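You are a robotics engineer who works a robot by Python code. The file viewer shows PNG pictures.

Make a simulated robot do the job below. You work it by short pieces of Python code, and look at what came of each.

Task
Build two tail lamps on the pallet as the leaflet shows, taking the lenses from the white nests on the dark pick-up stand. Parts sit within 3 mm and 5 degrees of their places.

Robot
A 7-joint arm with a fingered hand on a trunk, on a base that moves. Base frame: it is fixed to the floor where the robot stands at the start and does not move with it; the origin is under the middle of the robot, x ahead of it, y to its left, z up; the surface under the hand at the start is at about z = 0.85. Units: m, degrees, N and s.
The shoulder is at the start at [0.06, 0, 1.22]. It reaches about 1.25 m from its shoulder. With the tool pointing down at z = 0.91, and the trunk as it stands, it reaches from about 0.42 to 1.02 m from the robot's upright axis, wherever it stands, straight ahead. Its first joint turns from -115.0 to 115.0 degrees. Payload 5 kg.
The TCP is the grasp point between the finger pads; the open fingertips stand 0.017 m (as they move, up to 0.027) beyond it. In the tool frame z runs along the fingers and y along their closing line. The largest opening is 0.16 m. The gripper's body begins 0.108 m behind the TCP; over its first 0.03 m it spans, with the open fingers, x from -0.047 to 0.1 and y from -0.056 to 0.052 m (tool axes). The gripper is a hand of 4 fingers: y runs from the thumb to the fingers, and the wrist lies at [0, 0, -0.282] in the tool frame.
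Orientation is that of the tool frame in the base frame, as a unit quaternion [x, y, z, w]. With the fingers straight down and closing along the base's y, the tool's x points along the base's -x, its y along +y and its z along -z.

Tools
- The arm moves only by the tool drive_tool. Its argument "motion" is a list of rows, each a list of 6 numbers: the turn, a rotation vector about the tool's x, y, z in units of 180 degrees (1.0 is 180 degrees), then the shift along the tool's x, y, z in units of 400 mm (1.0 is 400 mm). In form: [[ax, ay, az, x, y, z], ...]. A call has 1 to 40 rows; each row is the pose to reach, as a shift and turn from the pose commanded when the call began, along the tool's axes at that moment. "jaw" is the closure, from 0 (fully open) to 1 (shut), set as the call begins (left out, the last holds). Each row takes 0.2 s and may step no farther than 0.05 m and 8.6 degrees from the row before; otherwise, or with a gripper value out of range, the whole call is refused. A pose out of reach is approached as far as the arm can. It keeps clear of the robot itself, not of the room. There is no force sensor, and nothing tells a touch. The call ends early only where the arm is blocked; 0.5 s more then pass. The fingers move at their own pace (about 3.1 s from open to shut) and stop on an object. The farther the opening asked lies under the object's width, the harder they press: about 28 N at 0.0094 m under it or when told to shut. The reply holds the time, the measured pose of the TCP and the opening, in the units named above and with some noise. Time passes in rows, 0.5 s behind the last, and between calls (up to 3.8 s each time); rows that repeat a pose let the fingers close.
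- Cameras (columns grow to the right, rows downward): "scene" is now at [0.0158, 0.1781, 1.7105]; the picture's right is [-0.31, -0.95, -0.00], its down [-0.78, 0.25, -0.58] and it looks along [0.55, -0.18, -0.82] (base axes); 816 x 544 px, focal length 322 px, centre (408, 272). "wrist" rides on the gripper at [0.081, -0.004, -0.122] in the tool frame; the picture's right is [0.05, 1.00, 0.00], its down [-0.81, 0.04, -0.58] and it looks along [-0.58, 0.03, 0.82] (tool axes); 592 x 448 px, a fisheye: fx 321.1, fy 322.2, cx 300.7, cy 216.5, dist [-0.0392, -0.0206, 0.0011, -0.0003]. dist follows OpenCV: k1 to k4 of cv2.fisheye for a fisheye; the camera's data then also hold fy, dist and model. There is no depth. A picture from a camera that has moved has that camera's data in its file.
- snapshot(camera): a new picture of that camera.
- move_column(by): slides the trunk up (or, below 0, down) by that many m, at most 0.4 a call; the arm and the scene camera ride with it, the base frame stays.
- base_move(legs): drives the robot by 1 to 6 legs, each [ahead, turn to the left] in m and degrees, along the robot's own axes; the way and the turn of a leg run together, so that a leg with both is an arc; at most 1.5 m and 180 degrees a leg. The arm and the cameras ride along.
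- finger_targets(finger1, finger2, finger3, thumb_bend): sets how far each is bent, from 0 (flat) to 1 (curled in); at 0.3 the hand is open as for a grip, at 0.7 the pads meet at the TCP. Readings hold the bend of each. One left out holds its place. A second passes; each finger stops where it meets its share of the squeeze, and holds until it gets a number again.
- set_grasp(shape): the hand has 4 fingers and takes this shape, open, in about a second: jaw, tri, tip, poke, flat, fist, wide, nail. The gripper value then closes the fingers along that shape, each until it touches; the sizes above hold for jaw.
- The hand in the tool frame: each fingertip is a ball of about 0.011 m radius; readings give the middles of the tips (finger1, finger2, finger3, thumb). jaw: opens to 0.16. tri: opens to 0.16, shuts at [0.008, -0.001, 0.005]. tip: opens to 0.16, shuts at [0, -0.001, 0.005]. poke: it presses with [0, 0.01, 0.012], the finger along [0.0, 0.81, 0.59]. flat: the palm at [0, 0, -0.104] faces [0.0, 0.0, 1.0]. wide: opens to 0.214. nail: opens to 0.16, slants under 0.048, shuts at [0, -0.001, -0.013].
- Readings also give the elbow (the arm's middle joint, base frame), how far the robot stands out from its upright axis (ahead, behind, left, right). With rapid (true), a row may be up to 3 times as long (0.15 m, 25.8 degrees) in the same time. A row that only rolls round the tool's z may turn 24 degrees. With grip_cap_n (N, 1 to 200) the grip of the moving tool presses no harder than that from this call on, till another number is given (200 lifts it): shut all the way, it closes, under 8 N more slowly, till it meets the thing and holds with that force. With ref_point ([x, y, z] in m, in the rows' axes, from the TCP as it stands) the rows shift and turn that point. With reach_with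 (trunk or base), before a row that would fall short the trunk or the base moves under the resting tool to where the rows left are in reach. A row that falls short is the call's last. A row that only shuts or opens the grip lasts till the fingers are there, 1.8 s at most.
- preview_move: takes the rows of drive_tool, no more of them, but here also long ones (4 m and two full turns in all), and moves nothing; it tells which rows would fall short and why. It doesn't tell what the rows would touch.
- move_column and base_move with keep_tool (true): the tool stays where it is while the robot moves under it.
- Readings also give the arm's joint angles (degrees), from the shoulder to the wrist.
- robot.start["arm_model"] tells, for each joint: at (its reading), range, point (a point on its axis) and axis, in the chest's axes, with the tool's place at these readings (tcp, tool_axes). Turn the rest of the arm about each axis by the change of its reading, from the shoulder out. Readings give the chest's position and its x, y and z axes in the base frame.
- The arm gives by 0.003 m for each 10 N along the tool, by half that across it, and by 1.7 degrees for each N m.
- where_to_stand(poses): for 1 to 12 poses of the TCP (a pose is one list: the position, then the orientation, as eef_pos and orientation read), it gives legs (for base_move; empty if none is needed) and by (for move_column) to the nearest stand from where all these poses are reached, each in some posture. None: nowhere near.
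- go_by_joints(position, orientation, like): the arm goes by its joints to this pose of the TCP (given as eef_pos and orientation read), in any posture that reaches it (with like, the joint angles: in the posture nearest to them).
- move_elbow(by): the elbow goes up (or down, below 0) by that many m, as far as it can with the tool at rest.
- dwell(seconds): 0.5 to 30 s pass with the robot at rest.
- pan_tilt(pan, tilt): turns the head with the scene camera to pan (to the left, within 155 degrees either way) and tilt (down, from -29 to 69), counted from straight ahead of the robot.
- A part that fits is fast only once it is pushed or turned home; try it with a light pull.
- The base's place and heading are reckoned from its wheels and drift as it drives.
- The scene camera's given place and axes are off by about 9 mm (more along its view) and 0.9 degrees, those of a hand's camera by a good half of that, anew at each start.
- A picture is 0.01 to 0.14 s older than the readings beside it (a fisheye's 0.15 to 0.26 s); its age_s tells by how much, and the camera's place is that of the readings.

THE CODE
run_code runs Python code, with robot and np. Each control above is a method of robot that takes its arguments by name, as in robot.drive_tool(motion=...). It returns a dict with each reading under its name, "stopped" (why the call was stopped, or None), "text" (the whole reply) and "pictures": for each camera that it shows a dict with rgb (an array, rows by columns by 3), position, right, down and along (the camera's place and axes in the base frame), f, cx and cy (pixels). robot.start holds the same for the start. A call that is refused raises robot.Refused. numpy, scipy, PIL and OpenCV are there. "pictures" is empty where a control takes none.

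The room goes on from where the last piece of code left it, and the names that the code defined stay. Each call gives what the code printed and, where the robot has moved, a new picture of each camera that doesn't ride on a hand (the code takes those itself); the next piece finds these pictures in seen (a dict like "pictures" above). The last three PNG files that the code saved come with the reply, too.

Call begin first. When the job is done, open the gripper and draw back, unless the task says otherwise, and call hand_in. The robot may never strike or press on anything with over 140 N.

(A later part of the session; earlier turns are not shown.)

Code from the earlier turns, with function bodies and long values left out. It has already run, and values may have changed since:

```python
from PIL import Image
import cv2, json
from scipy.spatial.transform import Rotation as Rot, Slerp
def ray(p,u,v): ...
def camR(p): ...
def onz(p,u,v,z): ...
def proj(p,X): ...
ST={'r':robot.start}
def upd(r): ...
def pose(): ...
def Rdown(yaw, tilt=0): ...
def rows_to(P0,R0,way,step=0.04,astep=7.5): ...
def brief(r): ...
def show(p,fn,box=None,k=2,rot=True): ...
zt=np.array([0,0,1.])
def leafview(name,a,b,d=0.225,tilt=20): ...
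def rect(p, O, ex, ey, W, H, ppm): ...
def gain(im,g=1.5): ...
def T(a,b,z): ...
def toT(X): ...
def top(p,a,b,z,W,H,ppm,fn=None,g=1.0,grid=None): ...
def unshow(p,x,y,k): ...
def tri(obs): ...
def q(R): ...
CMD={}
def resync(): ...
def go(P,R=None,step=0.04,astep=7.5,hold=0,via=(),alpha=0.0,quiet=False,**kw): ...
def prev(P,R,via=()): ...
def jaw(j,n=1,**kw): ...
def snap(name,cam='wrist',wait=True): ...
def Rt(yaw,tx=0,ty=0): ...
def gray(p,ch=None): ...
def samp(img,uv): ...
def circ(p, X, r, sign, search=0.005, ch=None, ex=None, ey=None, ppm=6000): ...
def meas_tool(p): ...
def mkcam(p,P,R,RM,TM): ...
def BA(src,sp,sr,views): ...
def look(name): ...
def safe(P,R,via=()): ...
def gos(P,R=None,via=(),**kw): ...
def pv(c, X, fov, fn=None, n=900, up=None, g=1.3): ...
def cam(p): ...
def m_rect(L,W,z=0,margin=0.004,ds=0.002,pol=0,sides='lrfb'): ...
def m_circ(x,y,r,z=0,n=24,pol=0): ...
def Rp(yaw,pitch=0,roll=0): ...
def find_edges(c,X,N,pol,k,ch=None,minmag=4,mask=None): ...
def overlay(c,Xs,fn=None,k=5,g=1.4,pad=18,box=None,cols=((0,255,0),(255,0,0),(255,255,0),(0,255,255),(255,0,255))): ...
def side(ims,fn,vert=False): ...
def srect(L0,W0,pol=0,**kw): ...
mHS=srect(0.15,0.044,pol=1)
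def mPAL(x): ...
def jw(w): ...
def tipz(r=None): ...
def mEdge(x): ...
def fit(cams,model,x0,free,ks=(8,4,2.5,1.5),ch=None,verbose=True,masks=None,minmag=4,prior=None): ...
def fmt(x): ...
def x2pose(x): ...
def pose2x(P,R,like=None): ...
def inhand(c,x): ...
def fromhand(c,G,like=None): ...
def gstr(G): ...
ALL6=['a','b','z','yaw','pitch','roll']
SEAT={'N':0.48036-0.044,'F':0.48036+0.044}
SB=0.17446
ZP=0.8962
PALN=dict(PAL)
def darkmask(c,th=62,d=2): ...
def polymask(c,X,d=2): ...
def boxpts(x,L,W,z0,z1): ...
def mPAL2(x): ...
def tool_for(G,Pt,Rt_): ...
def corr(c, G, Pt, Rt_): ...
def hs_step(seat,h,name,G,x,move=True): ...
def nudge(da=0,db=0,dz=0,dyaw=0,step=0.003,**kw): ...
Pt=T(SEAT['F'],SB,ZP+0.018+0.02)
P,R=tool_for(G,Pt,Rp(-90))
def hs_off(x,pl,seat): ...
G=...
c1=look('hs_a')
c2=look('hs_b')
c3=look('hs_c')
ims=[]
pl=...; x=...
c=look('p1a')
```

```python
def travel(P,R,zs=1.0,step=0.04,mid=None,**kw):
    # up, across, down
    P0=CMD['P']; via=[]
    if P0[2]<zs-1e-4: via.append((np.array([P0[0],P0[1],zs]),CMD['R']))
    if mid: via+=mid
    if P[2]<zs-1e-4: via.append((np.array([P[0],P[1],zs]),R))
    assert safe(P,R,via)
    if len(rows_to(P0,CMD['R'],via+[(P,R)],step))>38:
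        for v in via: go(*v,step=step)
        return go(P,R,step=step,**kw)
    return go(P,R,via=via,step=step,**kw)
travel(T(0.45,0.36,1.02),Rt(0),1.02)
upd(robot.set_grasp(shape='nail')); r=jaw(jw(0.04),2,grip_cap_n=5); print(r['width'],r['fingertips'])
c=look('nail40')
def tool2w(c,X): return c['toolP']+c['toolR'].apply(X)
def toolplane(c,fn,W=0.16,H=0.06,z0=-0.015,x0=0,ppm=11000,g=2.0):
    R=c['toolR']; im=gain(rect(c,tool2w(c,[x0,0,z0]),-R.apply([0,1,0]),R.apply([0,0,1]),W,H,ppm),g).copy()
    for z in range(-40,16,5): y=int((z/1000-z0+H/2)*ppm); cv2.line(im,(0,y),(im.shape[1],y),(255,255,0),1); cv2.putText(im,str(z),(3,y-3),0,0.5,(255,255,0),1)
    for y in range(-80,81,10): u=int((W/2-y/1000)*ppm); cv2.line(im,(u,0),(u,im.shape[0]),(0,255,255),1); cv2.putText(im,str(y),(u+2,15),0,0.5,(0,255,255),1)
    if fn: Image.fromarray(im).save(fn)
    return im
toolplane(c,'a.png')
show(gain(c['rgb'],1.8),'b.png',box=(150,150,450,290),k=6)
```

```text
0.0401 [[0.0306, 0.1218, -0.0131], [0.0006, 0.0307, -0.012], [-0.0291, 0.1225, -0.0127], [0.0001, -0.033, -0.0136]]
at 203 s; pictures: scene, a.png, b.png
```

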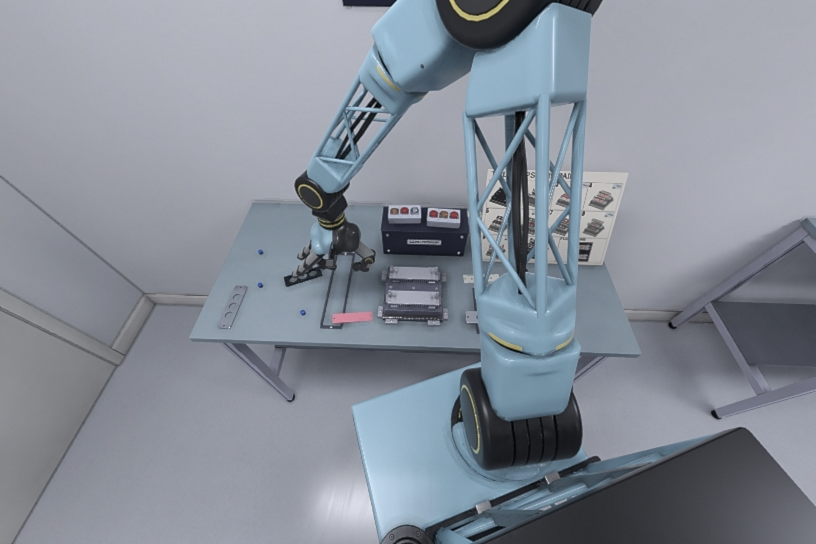

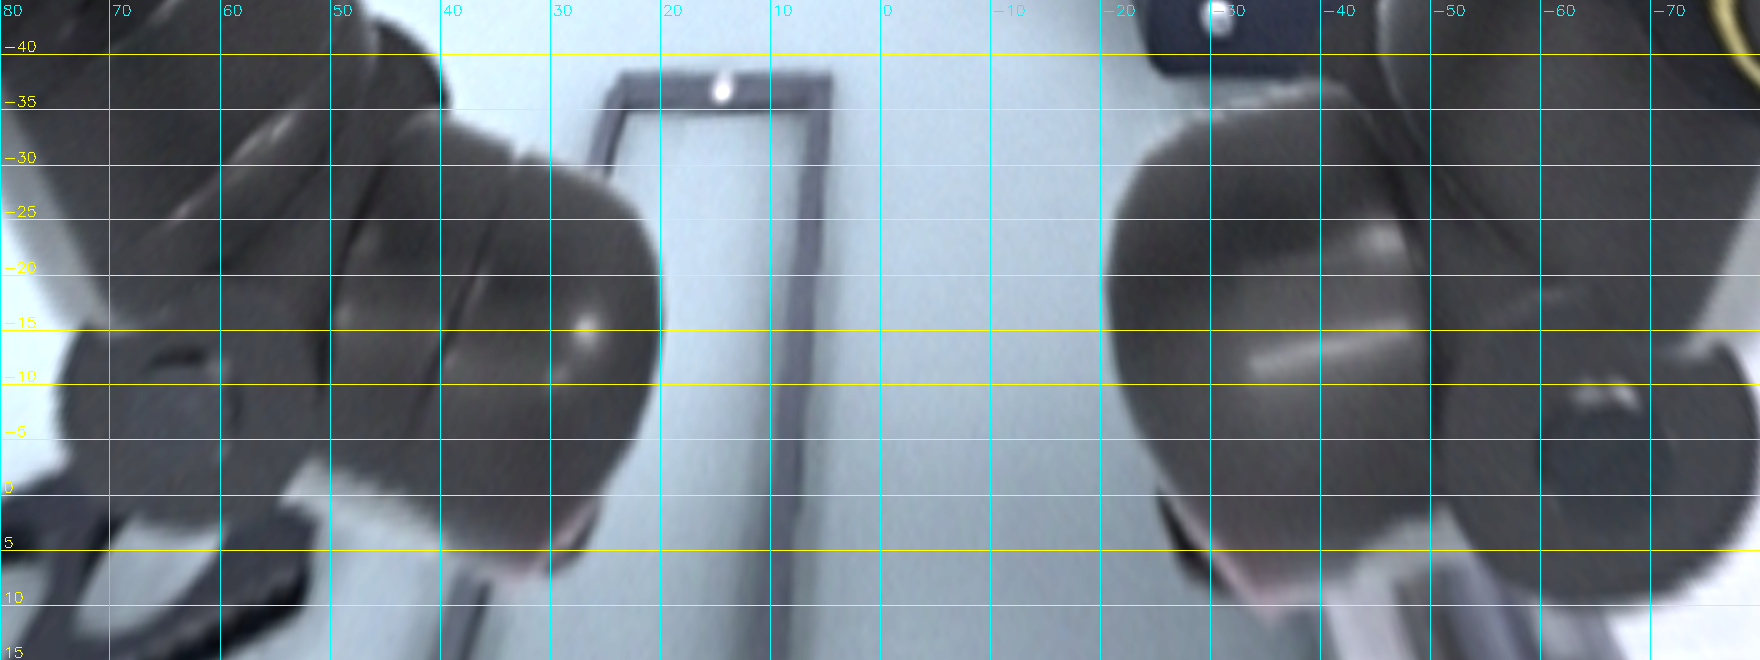

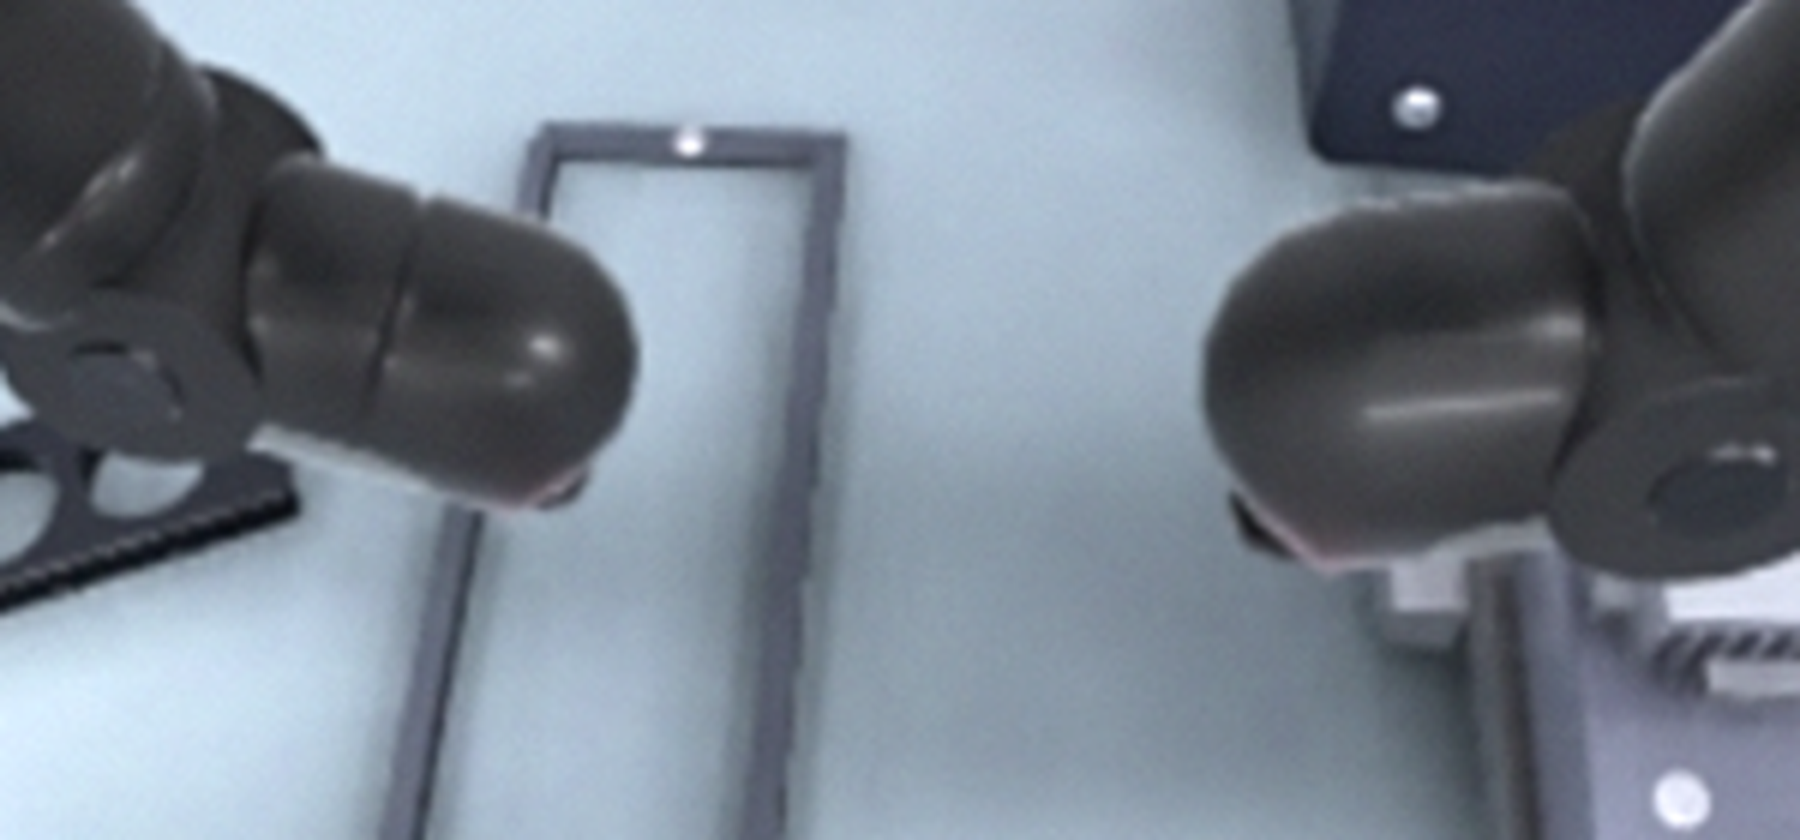

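```python
def mPlate(L0,W0,hx,r0,pol=1,hpol=-1,margin=0.003,extra=None):
    R0=m_rect(L0,W0,pol=pol,margin=margin); C=m_circ(0,0,1,0,16,hpol)
    def f(x):
        M=R0.copy(); M[:,0]*=x.get('L',L0)/L0; M[:,1]*=x.get('W',W0)/W0; out=[M]
        for s in(1,-1):
            K=C.copy(); K[:,:2]*=x.get('r',r0); K[:,0]+=s*x.get('hx',hx); out.append(K)
        if extra is not None: out.append(extra(x))
        return np.vstack(out)
    return f
mPAD=mPlate(0.116,0.030,0.054,0.002)
CHP=(1.0,-0.4,-0.2)
travel(T(0.392,0.355,0.915),Rt(-81),1.02); c=look('p1b')
x0=dict(a=0.392,b=0.355,z=0.8587,yaw=99.2,pitch=-5.3,L=0.116,W=0.03,hx=0.054,r=0.002)
P1=fit([c,cam('p1a')],mPAD,x0,ALL6+['L','W','hx','r'],ch=CHP)
P1a=fit([c],mPAD,P1,ALL6+['L','W','r'],ch=CHP,ks=(3,2,1.5))
overlay(c,P1a['_X'],'a.png',k=3,box=(0,0,592,448)); brief(ST['r'])
```

```text
pitch=-5.08 roll=-1.00 bias=0.00 a=392.74 b=353.82 z=857.20 yaw=99.24 L=118.69 W=30.30 hx=54.25 r=2.02 | inl 378/388 rms 0.22
pitch=-5.21 roll=-0.73 bias=0.00 a=392.72 b=353.83 z=856.68 yaw=99.21 L=118.78 W=30.38 hx=54.25 r=2.07 | inl 194/194 rms 0.12
t 206.8 pos [0.4914, 0.196, 0.9151] q [0.774, 0.633, 0.001, 0.001] w 0.0401 stop None J [-16.0, 31.5, 9.7, 131.6, -17.0, 17.8, 51.9]
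at 207 s; pictures: scene, a.png
```

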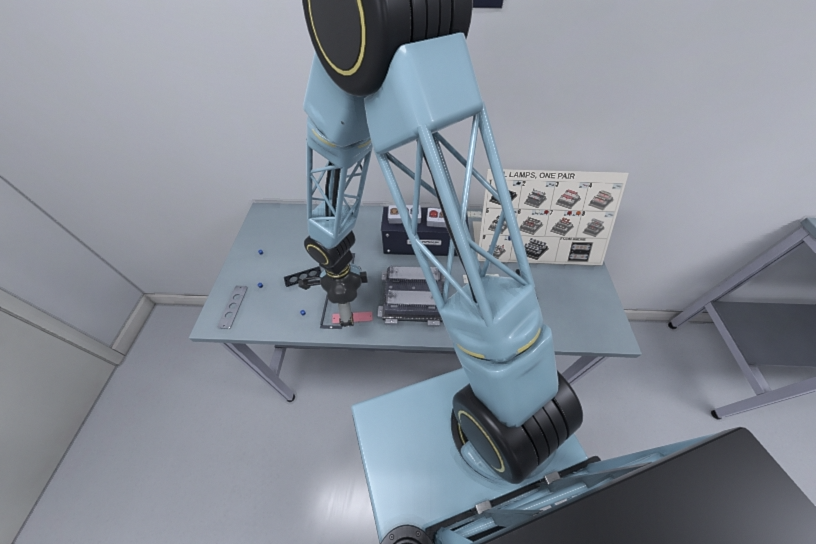

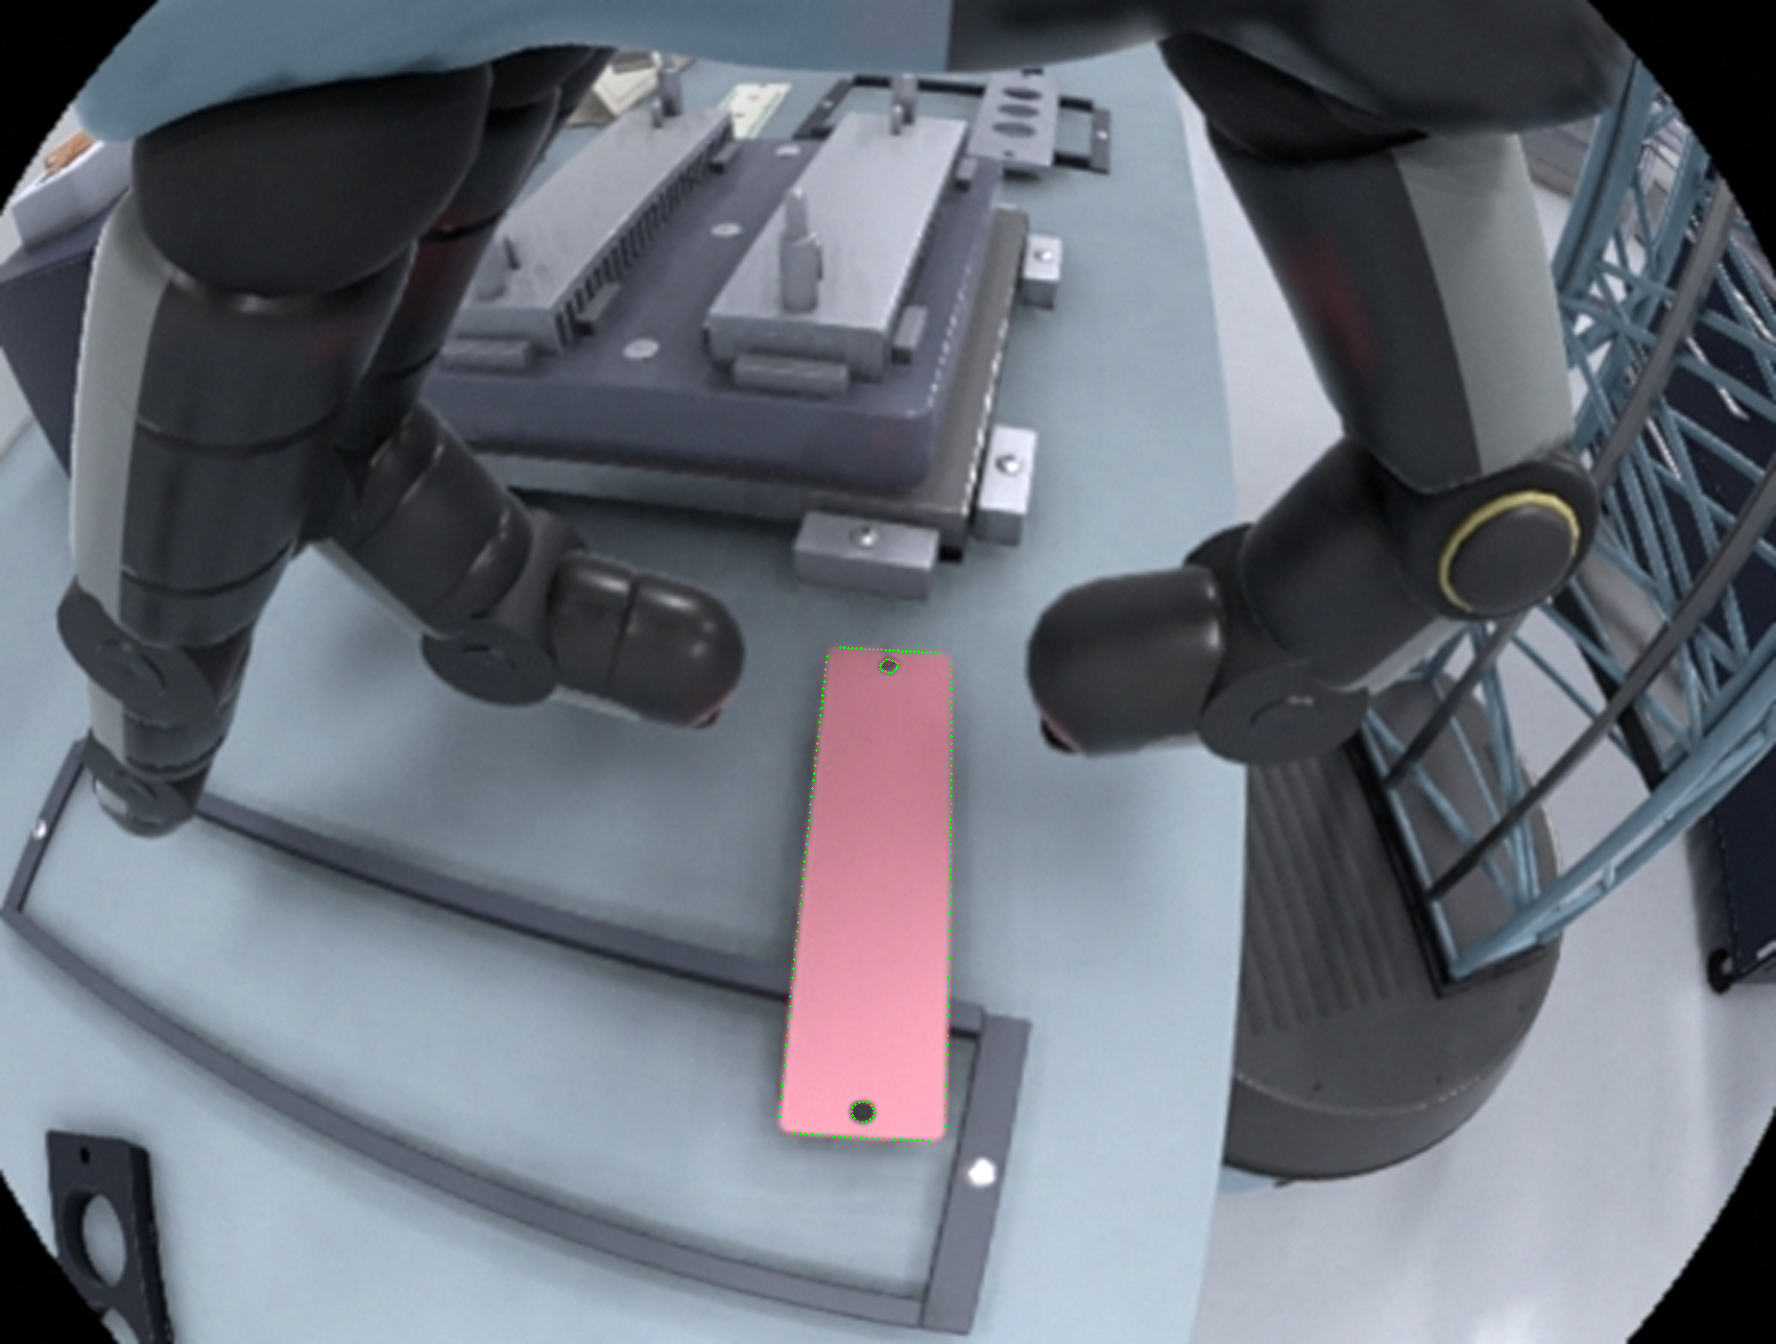

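```python
mPAD=mPlate(0.118,0.030,0.054,0.002)
P1=fit([c],mPAD,dict(a=0.3927,b=0.3538,z=0.857,yaw=99.2,pitch=-5.2,bias=0.1),['a','b','z','yaw','pitch','bias'],ch=CHP,ks=(3,2,1.5))
R=Rt(P1['yaw']-180); P=T(P1['a'],P1['b'],0.865)+R.apply([0,0.0007,0])
go(P,R,step=0.01)
for z in np.arange(0.856,0.845,-0.0015):
    go(np.array([P[0],P[1],z])); c=look('tt'); r=ST['r']
    x=fit([c],mPAD,P1,['a','b','z','yaw'],ch=CHP,ks=(4,2,1.5),verbose=False,masks=[darkmask(c,70,3)])
    print(round(z,4),r['eef_pos'][2],round((r['eef_pos'][2]-z)*1000,1),[f[2] for f in r['fingertips']],r['width'],gstr(inhand(c,x)))
    if r['eef_pos'][2]-z>0.002: break
overlay(c,x['_X'],'a.png',k=3,box=(0,0,592,448));
```

```text
pitch=-5.67 roll=0.00 bias=0.03 a=392.58 b=354.56 z=858.58 yaw=99.23 | inl 196/196 rms 0.13
0.856 0.8555 -0.5 [-0.0115, -0.012, -0.0121, -0.0136] 0.0401 inhand [ 0.48 -1.31 -2.53] ypr [-1.7993e+02 -5.6200e+00  1.0000e-01]
0.8545 0.8548 0.3 [-0.0115, -0.012, -0.0121, -0.0136] 0.0401 inhand [ 0.33 -1.32 -4.33] ypr [-1.7987e+02 -5.6400e+00  1.1000e-01]
0.853 0.8536 0.6 [-0.0115, -0.012, -0.0121, -0.0136] 0.0401 inhand [ 0.21 -1.37 -5.65] ypr [-1.7987e+02 -5.6900e+00  8.0000e-02]
0.8515 0.8521 0.6 [-0.0115, -0.012, -0.0121, -0.0136] 0.0401 inhand [ 0.51 -1.34 -7.38] ypr [-1.7986e+02 -5.6600e+00  1.0000e-01]
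0.85 0.8507 0.7 [-0.0115, -0.012, -0.0121, -0.0136] 0.0401 inhand [ 1.13 -1.27 -8.74] ypr [-1.7991e+02 -5.6100e+00  1.3000e-01]
0.8485 0.8483 -0.2 [-0.0115, -0.012, -0.0121, -0.0136] 0.04 inhand [  0.93  -1.28 -10.47] ypr [-179.88   -5.66    0.31]
0.847 0.8478 0.8 [-0.0115, -0.012, -0.0121, -0.0136] 0.0407 inhand [  0.88  -1.41 -10.89] ypr [-179.87   -5.64    0.33]
0.8455 0.848 2.5 [-0.0115, -0.0122, -0.0121, -0.0136] 0.0393 inhand [  0.84  -1.68 -10.65] ypr [-179.85   -5.62    0.36]
at 217 s; pictures: scene, a.png
```

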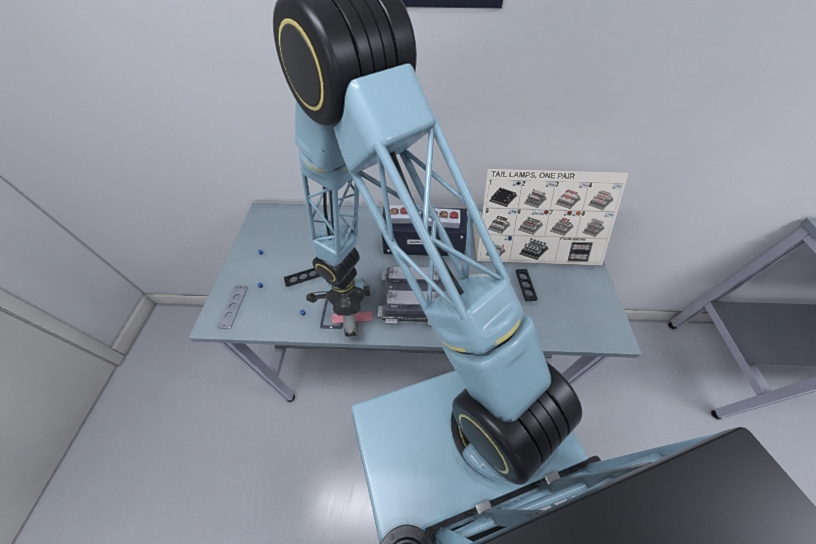

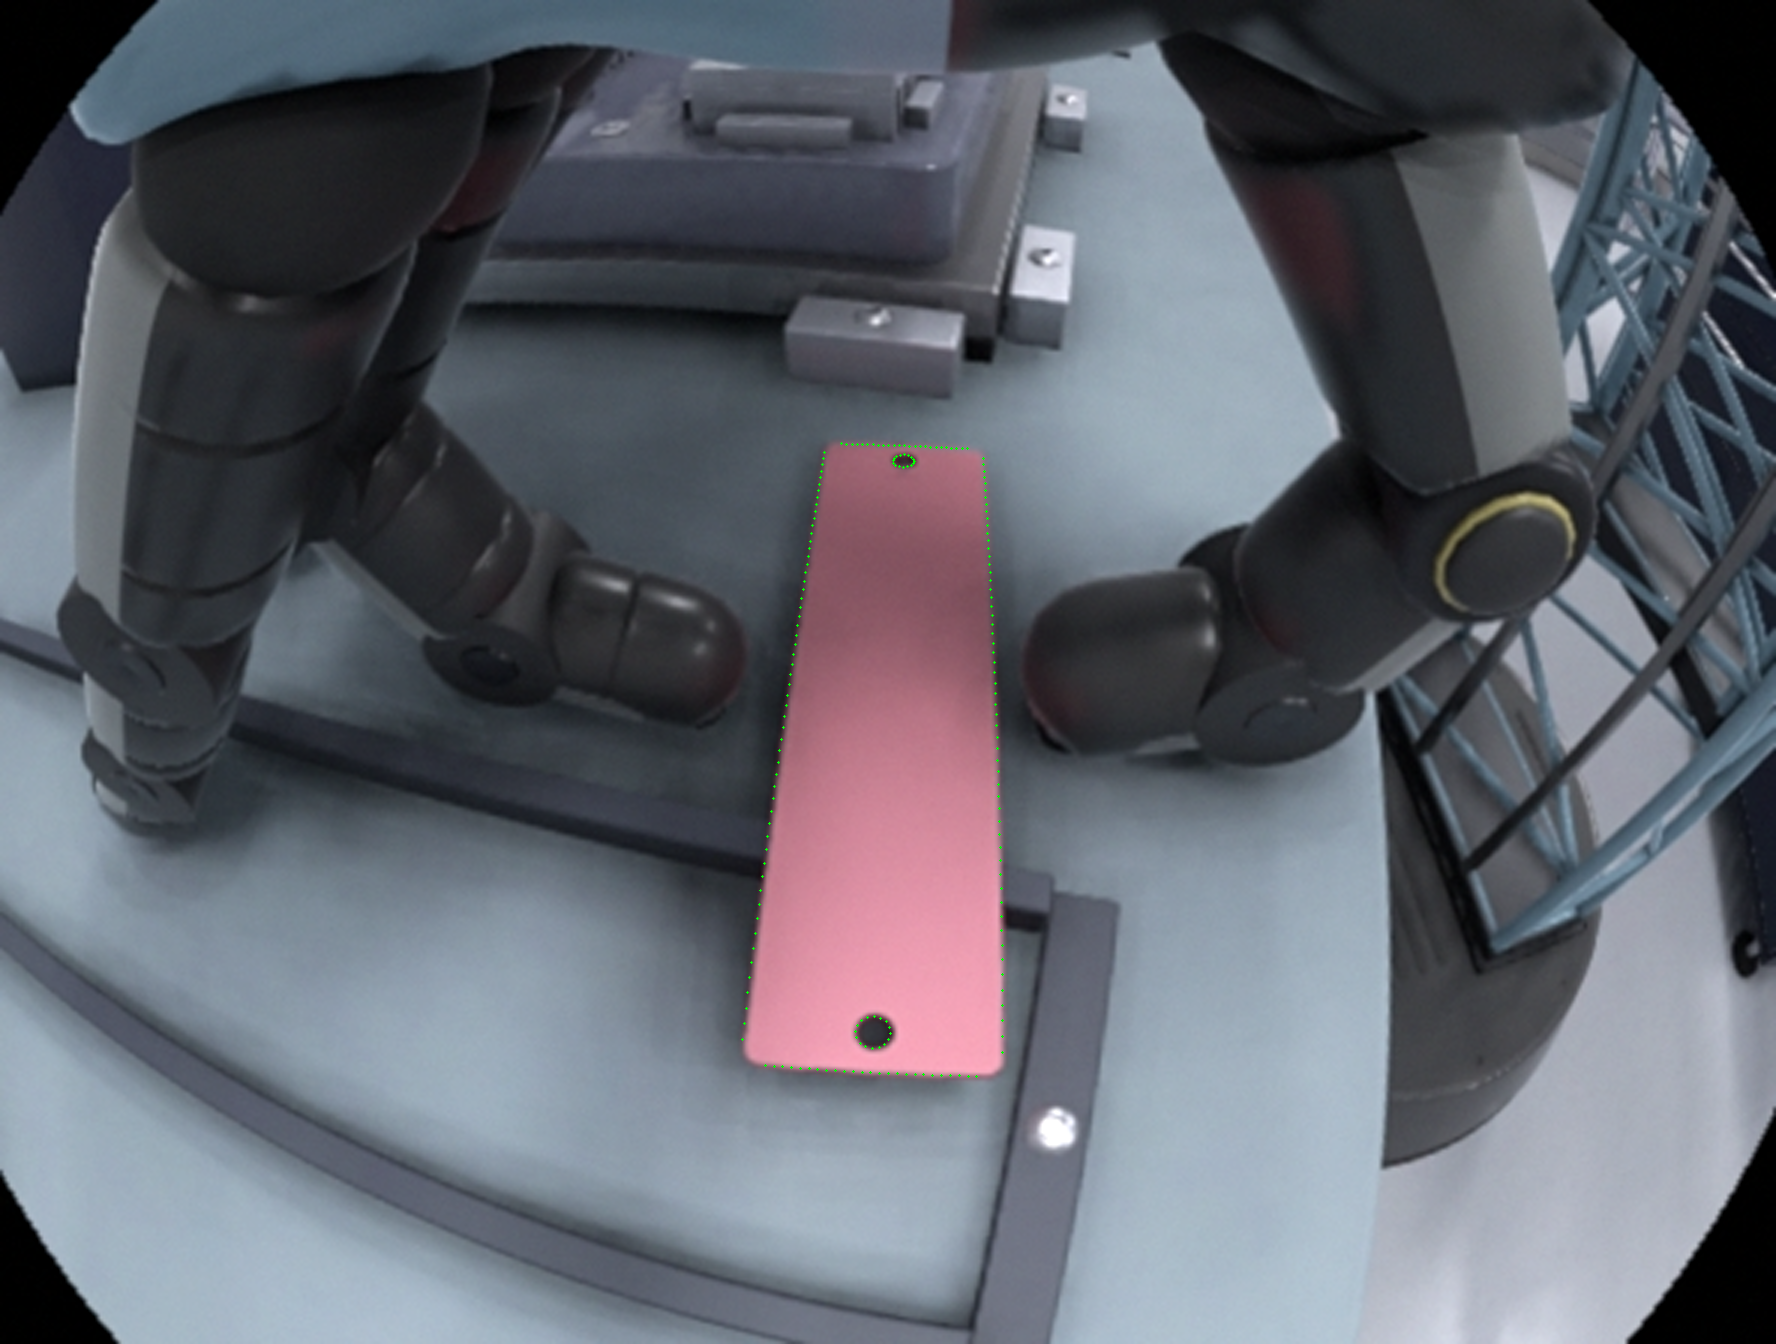

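```python
RG0=Rot.from_euler('y',180,degrees=True); RG1=RG0*Rot.from_euler('z',180,degrees=True)
def fitpad(c,x,free=ALL6,ks=(4,2,1.5),verbose=False,**kw): return fit([c],mPAD,x,free,ch=CHP,ks=ks,verbose=verbose,**kw)
Gt=(np.array([0,-0.0007,-0.0063]),RG1)
go(CMD['P']+0.005*zt); c=look('tt'); x=fitpad(c,x,['a','b','z','yaw'])
P,R=corr(c,Gt,*x2pose(x)); go(P,R,step=0.004,astep=3)
c=look('tt'); x=fitpad(c,x,['a','b','z','yaw']); print(gstr(inhand(c,x)))
P,R=corr(c,Gt,*x2pose(x)); go(CMD['P']+0.7*(P-CMD['P']))
c=look('tt'); x=fitpad(c,x,['a','b','z','yaw']); print(gstr(inhand(c,x)))
r=jaw(1,4,grip_cap_n=5); print(r['width'],r['fingertips'],r['time_s'])
c=look('p1g'); x=fitpad(c,x,ks=(8,4,2,1.5),verbose=True); G=inhand(c,x); print(gstr(G))
overlay(c,x['_X'],'a.png',k=3,box=(0,0,592,448));
```

```text
inhand [ 0.22 -0.76 -6.8 ] ypr [179.82  -0.19  -0.31]
inhand [-0.07 -0.75 -5.86] ypr [ 1.7982e+02 -1.1000e-01 -1.7000e-01]
0.0152 [[0.03, 0.1047, -0.0015], [0.0005, 0.0144, -0.0128], [-0.0299, 0.1138, -0.006], [0.0004, -0.0222, -0.0151]] 222.2
pitch=-5.12 roll=-7.82 bias=0.03 a=386.26 b=353.38 z=859.49 yaw=101.11 | inl 168/196 rms 0.20
inhand [-0.61 -9.23 -5.3 ] ypr [-178.33    0.41   -7.15]
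at 223 s; pictures: scene, a.png
```

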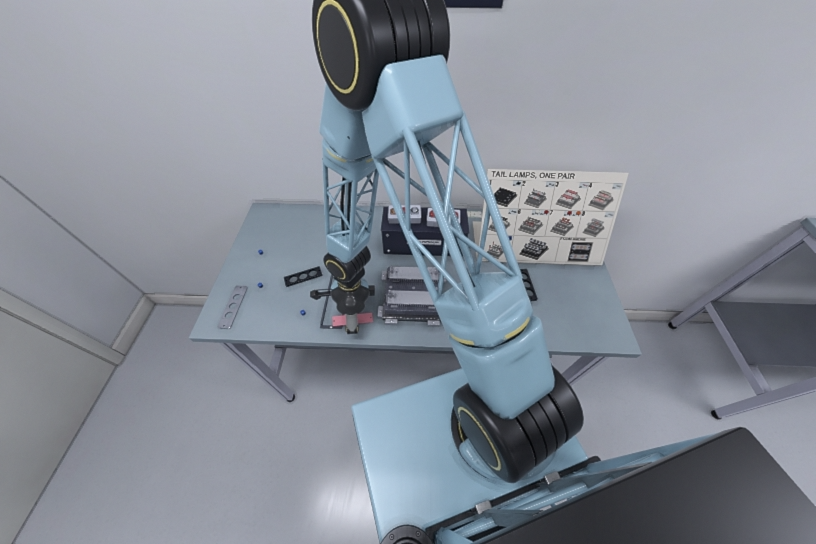

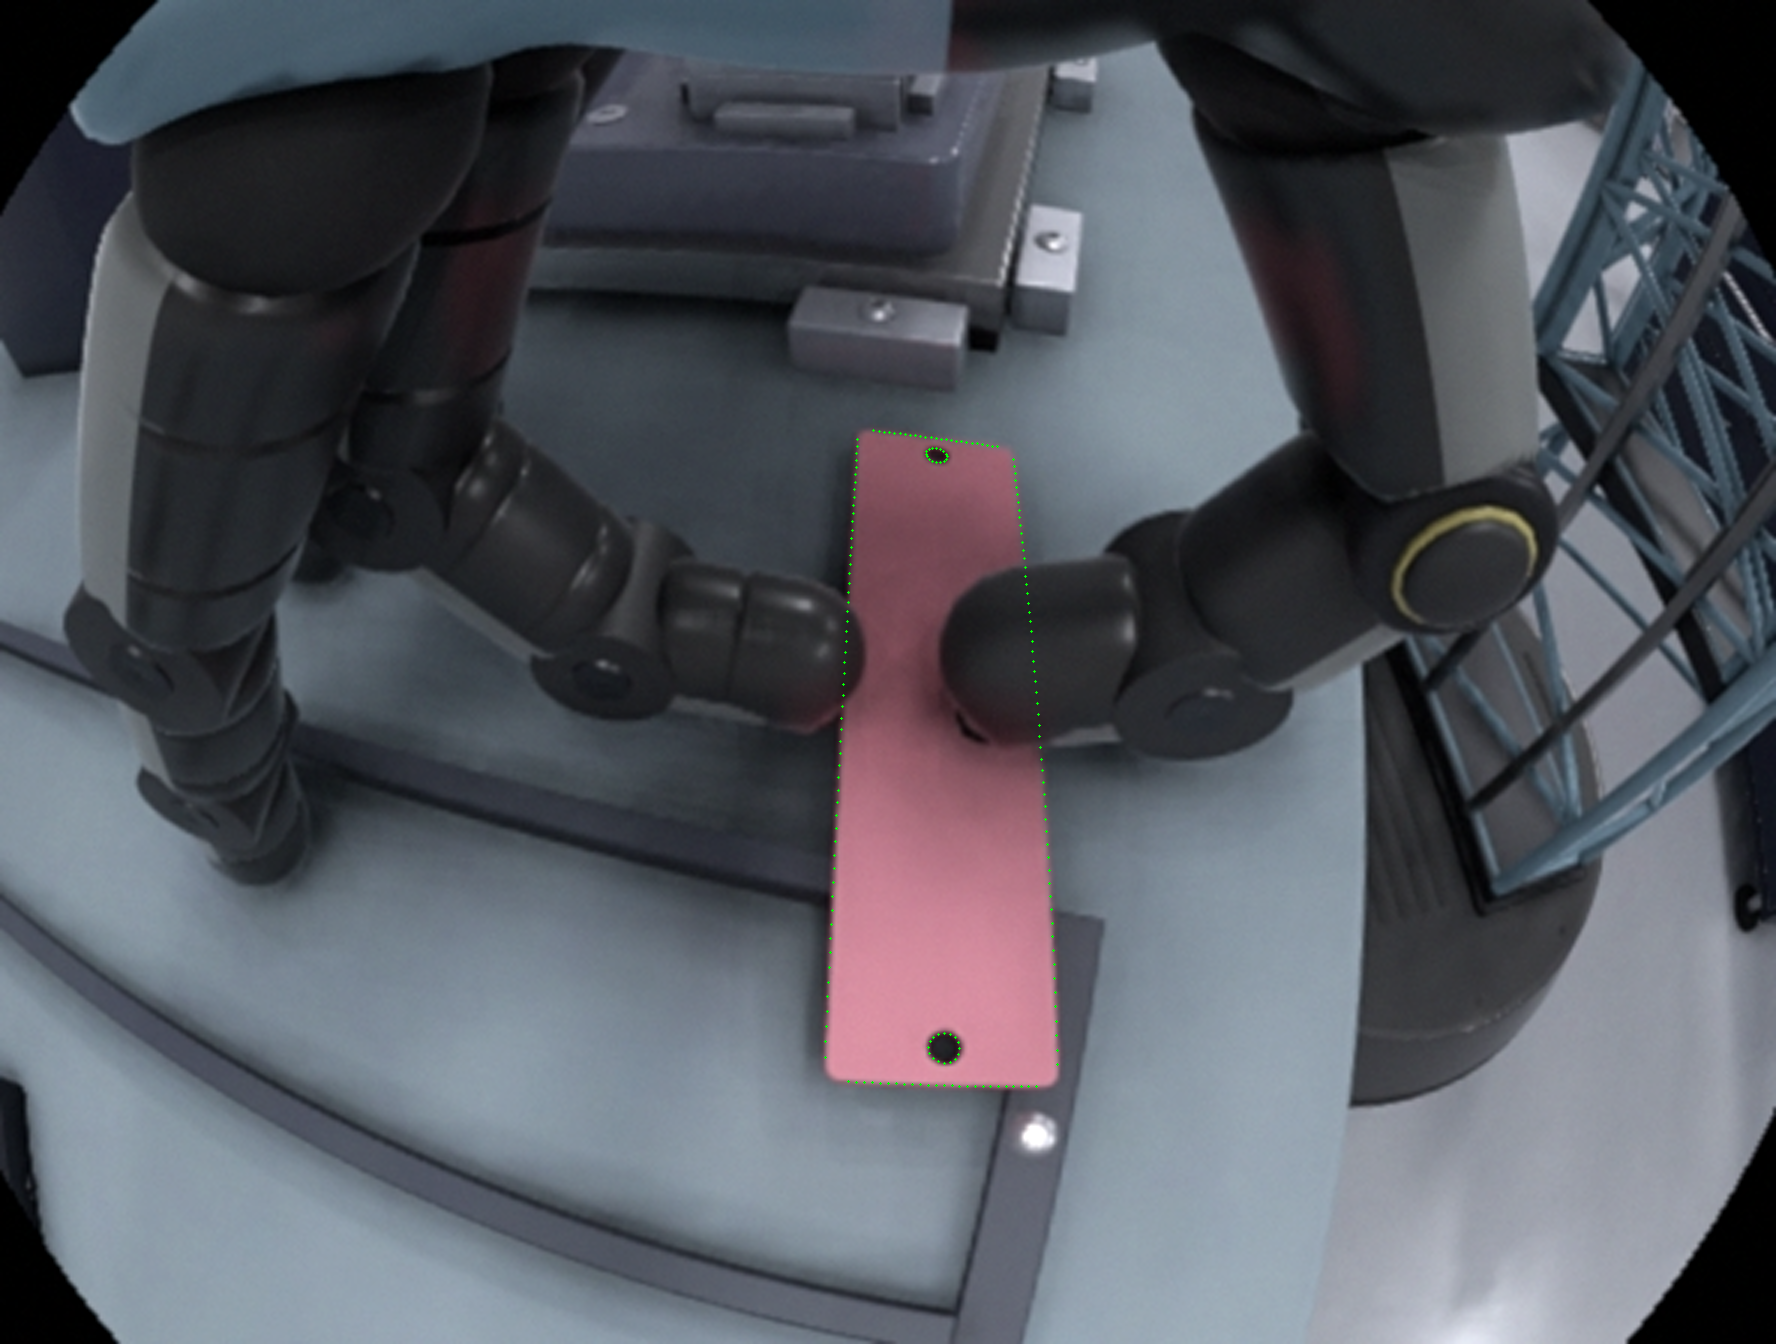

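```python
print(ST['r']['text'])
r=jaw(jw(0.046),3); print(r['width'],r['bend'],r['fingertips'])
c=look('p1o'); x=fitpad(c,dict(x,roll=0,z=0.8586,pitch=-5.6),ks=(8,4,2,1.5),verbose=True); print(gstr(inhand(c,x)))
overlay(c,x['_X'],'a.png',k=2,box=(0,0,592,448));
```

```text
time_s: 222.7
eef_pos: [0.4929, 0.1965, 0.8547]
orientation: [0.771, 0.635, 0.041, -0.027]
width: 0.0108
shape: nail
bend: [0.2, 0.74, 0.1, 0.57]
fingertips: [[0.0301, 0.1037, -0.0002], [-0.0007, 0.0124, -0.0128], [-0.0299, 0.1138, -0.006], [-0.0002, -0.0186, -0.0166]]
joint angles: [-12.6, 38.9, 10.1, 132.7, -18.5, 5.8, 49.6]
elbow: [0.3947, 0.0821, 1.5799]
trunk travel left (down, up): [-0.575, 0.415]
robot x, y, heading: [-0.0011, -0.0006, -0.2]
stands out: [0.616, 0.31, 0.35, 0.35]
chest position: [0.0007, 0.0004, 1.2186]
chest axes: [[1.0, 0.0, 0.0], [0.0, 1.0, -0.0001], [0.0, 0.0001, 1.0]]
head pan, tilt: [-18.1, 54.7]
0.0471 [0.02, 0.63, 0.05, 0.46] [[0.0302, 0.1243, -0.0153], [-0.0001, 0.0335, -0.0122], [-0.0299, 0.1193, -0.0097], [-0.0002, -0.0355, -0.0139]]
pitch=-4.90 roll=-0.96 bias=0.03 a=381.69 b=351.33 z=858.68 yaw=102.91 | inl 186/196 rms 0.16
inhand [ -1.74 -12.21  -5.17] ypr [-176.5     0.65   -0.85]
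at 225 s; pictures: scene, a.png
```

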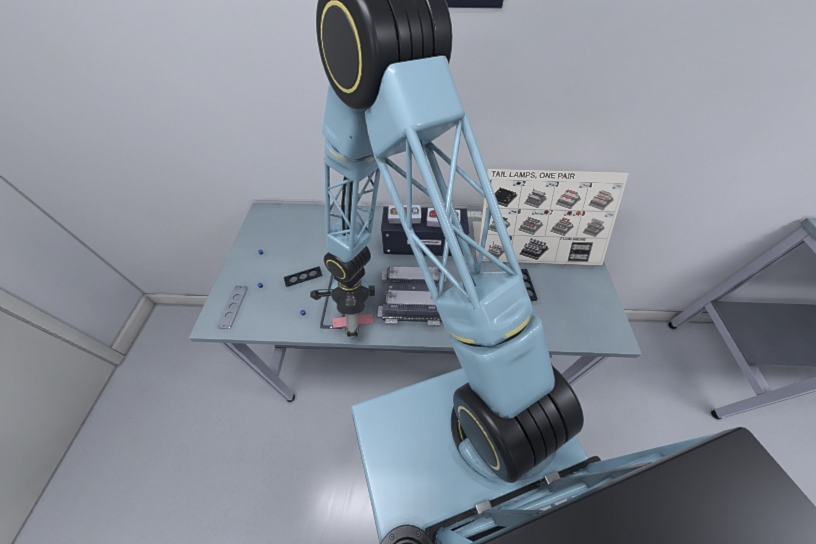

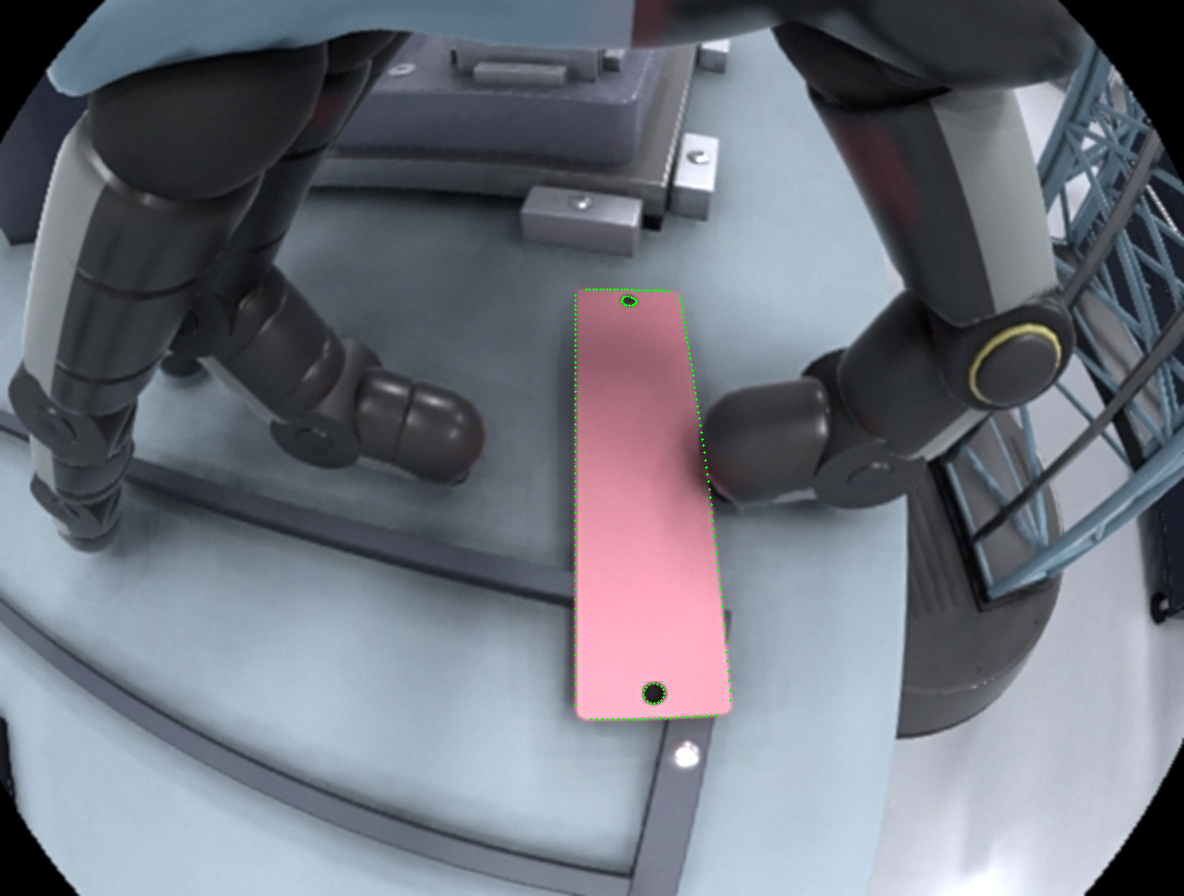

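```python
P1=x
go(CMD['P']+0.06*zt,step=0.008); go(CMD['P']+0.02*zt,Rt(-78))
def fs(r=None):
    r=r or ST['r']; f=np.array(r['fingertips'])*1000
    print('t',r['time_s'],'w',r['width'],r['bend'],'yz',[(round(a,1),round(b,1)) for a,b in f[:,1:].tolist()])
for w in (0.04,0.03,0.024,0.02,0.016,0.012,0.006):
    r=jaw(jw(w),2); fs()
r=jaw(1,2); fs(); upd(robot.dwell(seconds=2)); fs()
r=jaw(jw(0.04),3); fs()
r=jaw(1,1,grip_cap_n=5); fs(); upd(robot.dwell(seconds=1)); fs(); upd(robot.dwell(seconds=1)); fs(); upd(robot.dwell(seconds=2)); fs()
r=upd(robot.finger_targets(finger1=0,finger3=0)); fs()
r=jaw(jw(0.02),3); fs()
r=upd(robot.finger_targets(finger1=0,finger3=0)); fs()
r=jaw(jw(0.04),3); fs()
```

```text
t 228.9 w 0.0397 [0.02, 0.64, 0.0, 0.5] yz [(123.6, -13.4), (29.6, -10.7), (124.9, -15.6), (-32.4, -13.2)]
t 230.5 w 0.0291 [0.02, 0.68, 0.01, 0.53] yz [(123.0, -14.4), (24.9, -12.6), (124.0, -13.4), (-28.0, -15.2)]
t 231.7 w 0.0244 [0.03, 0.7, 0.01, 0.55] yz [(120.5, -12.4), (22.5, -11.3), (124.1, -14.9), (-25.3, -14.5)]
t 232.6 w 0.0202 [0.06, 0.71, 0.03, 0.55] yz [(118.2, -10.0), (19.1, -12.4), (123.1, -13.0), (-22.7, -13.9)]
t 233.5 w 0.0152 [0.02, 0.72, 0.05, 0.57] yz [(122.8, -13.0), (17.7, -11.4), (119.5, -10.3), (-19.9, -14.1)]
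t 234.4 w 0.0116 [0.06, 0.72, 0.04, 0.58] yz [(118.0, -8.6), (15.8, -11.7), (122.1, -11.2), (-17.6, -14.3)]
t 235.5 w 0.0063 [0.06, 0.74, 0.07, 0.87] yz [(120.1, -11.4), (11.3, -13.9), (117.1, -8.2), (-16.1, -15.4)]
t 236.6 w 0.0001 [0.08, 0.75, 0.11, 0.85] yz [(117.1, -8.7), (7.7, -11.4), (112.1, -4.4), (-11.0, -14.2)]
t 238.6 w 0.0001 [0.23, 0.75, 0.21, 0.85] yz [(100.5, 2.1), (7.7, -11.4), (102.3, 1.1), (-11.0, -14.2)]
t 240.2 w 0.039 [0.01, 0.64, 0.02, 0.5] yz [(124.6, -14.8), (29.9, -12.1), (124.5, -14.3), (-32.5, -13.6)]
t 242.5 w 0.0002 [0.02, 0.75, 0.02, 0.85] yz [(124.2, -14.0), (6.8, -10.9), (124.4, -13.9), (-12.8, -13.6)]
t 243.5 w 0.0002 [0.21, 0.76, 0.21, 0.85] yz [(101.7, 0.8), (6.7, -10.8), (102.1, 1.9), (-12.2, -14.8)]
t 244.5 w 0.0002 [0.22, 0.76, 0.23, 0.85] yz [(100.9, 1.5), (6.7, -10.8), (99.3, 2.6), (-12.2, -14.8)]
t 246.5 w 0.0002 [0.22, 0.76, 0.23, 0.85] yz [(100.9, 1.5), (6.7, -10.8), (99.3, 2.6), (-12.2, -14.8)]
t 247.8 w 0.1145 [0.12, 0.76, 0.13, 0.85] yz [(113.4, -6.5), (6.7, -10.8), (112.3, -5.2), (-12.2, -14.8)]
t 249.1 w 0.0188 [0.02, 0.7, 0.02, 0.55] yz [(123.8, -15.5), (20.6, -12.0), (122.1, -12.9), (-23.1, -14.8)]
t 250.4 w 0.1357 [0.01, 0.7, 0.05, 0.55] yz [(124.9, -15.0), (20.6, -12.0), (121.2, -12.1), (-23.1, -14.8)]
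t 251.7 w 0.0374 [0.02, 0.65, 0.02, 0.5] yz [(123.2, -13.4), (30.1, -12.6), (123.5, -15.0), (-31.3, -14.6)]
at 252 s; pictures: scene
```

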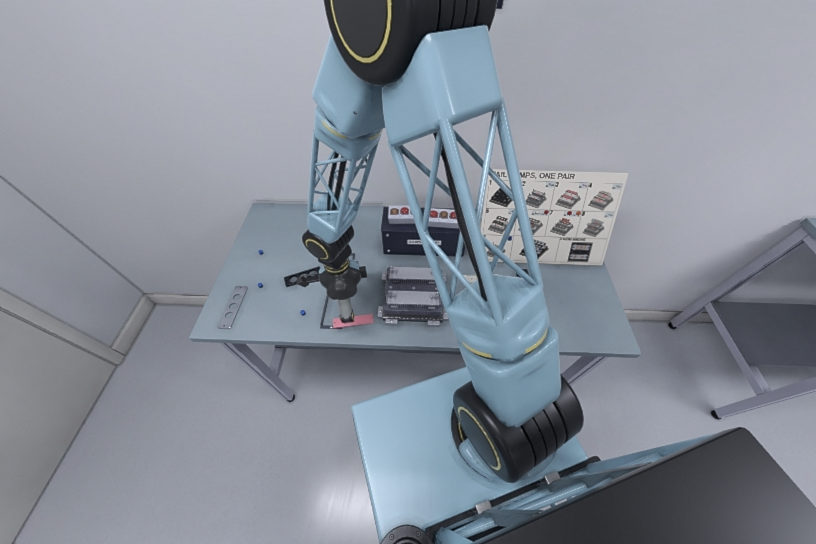

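```python
for cap in (1,2,3):
    r=jaw(1,1,grip_cap_n=cap); upd(robot.dwell(seconds=4)); print('cap',cap); fs()
    for i in range(2): upd(robot.finger_targets(finger1=0,finger3=0)); fs()
    upd(robot.dwell(seconds=2)); fs()
    r=jaw(jw(0.03),3,grip_cap_n=5)
r=jaw(jw(0.04),3); fs()
upd(robot.finger_targets(finger2=0.68)); fs()
upd(robot.finger_targets(thumb_bend=0.54)); fs()
r=jaw(jw(0.04),3); fs()
ims=[top(cam(n),0.70,0.145,0.95,0.34,0.2,2700,None,1.6,0.02) for n in('s1','s2','s3','c7')]
Image.fromarray(np.vstack([np.hstack(ims[:2]),np.hstack(ims[2:])])).save('a.png')
```

```text
cap 1
t 258.0 w 0.0 [0.06, 0.75, 0.05, 0.85] yz [(118.3, -9.2), (7.9, -11.5), (120.1, -10.4), (-12.7, -13.2)]
t 259.3 w 0.1111 [0.14, 0.75, 0.06, 0.85] yz [(108.0, -1.7), (7.9, -11.5), (117.9, -8.4), (-12.7, -13.2)]
t 260.6 w 0.099 [0.25, 0.75, 0.16, 0.85] yz [(95.9, 6.3), (7.9, -11.5), (105.8, 0.1), (-12.7, -13.2)]
t 262.6 w 0.1019 [0.22, 0.75, 0.22, 0.85] yz [(99.1, 3.5), (7.9, -11.5), (99.0, 3.9), (-12.7, -13.2)]
cap 2
t 270.3 w 0.0 [0.1, 0.75, 0.1, 0.85] yz [(115.2, -6.8), (6.2, -11.2), (114.6, -6.7), (-12.7, -14.5)]
t 271.6 w 0.1218 [0.06, 0.75, 0.09, 0.85] yz [(119.6, -12.6), (6.2, -11.2), (117.2, -10.6), (-12.7, -14.5)]
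t 272.9 w 0.1213 [0.05, 0.75, 0.04, 0.85] yz [(119.9, -11.0), (6.2, -11.2), (122.4, -13.5), (-12.7, -14.5)]
t 274.9 w 0.1033 [0.2, 0.75, 0.02, 0.85] yz [(100.2, 3.5), (6.2, -11.2), (125.2, -15.2), (-12.7, -14.5)]
cap 3
t 282.3 w 0.0 [0.15, 0.75, 0.14, 0.86] yz [(109.8, -4.3), (6.2, -12.4), (110.7, -4.3), (-13.2, -13.7)]
t 283.6 w 0.121 [0.06, 0.75, 0.06, 0.86] yz [(119.9, -10.6), (6.2, -12.4), (118.3, -8.8), (-13.2, -13.7)]
t 284.9 w 0.1149 [0.1, 0.75, 0.15, 0.86] yz [(114.5, -5.4), (6.2, -12.4), (107.1, -1.1), (-13.2, -13.7)]
t 286.9 w 0.0944 [0.28, 0.75, 0.32, 0.86] yz [(89.8, 9.5), (6.2, -12.4), (81.6, 11.1), (-13.2, -13.7)]
t 289.9 w 0.038 [0.02, 0.64, 0.02, 0.5] yz [(123.9, -15.4), (30.1, -10.8), (123.8, -15.5), (-32.0, -13.9)]
t 291.2 w 0.1451 [0.02, 0.67, 0.02, 0.5] yz [(123.9, -15.4), (25.2, -8.9), (123.8, -15.5), (-32.2, -14.6)]
t 292.4 w 0.1422 [0.02, 0.69, 0.02, 0.54] yz [(123.9, -15.4), (20.3, -6.4), (123.8, -15.5), (-29.8, -9.0)]
t 293.4 w 0.0373 [0.02, 0.65, 0.02, 0.5] yz [(123.9, -15.4), (30.1, -11.9), (123.8, -15.5), (-32.9, -13.3)]
at 293 s; pictures: scene, a.png
```

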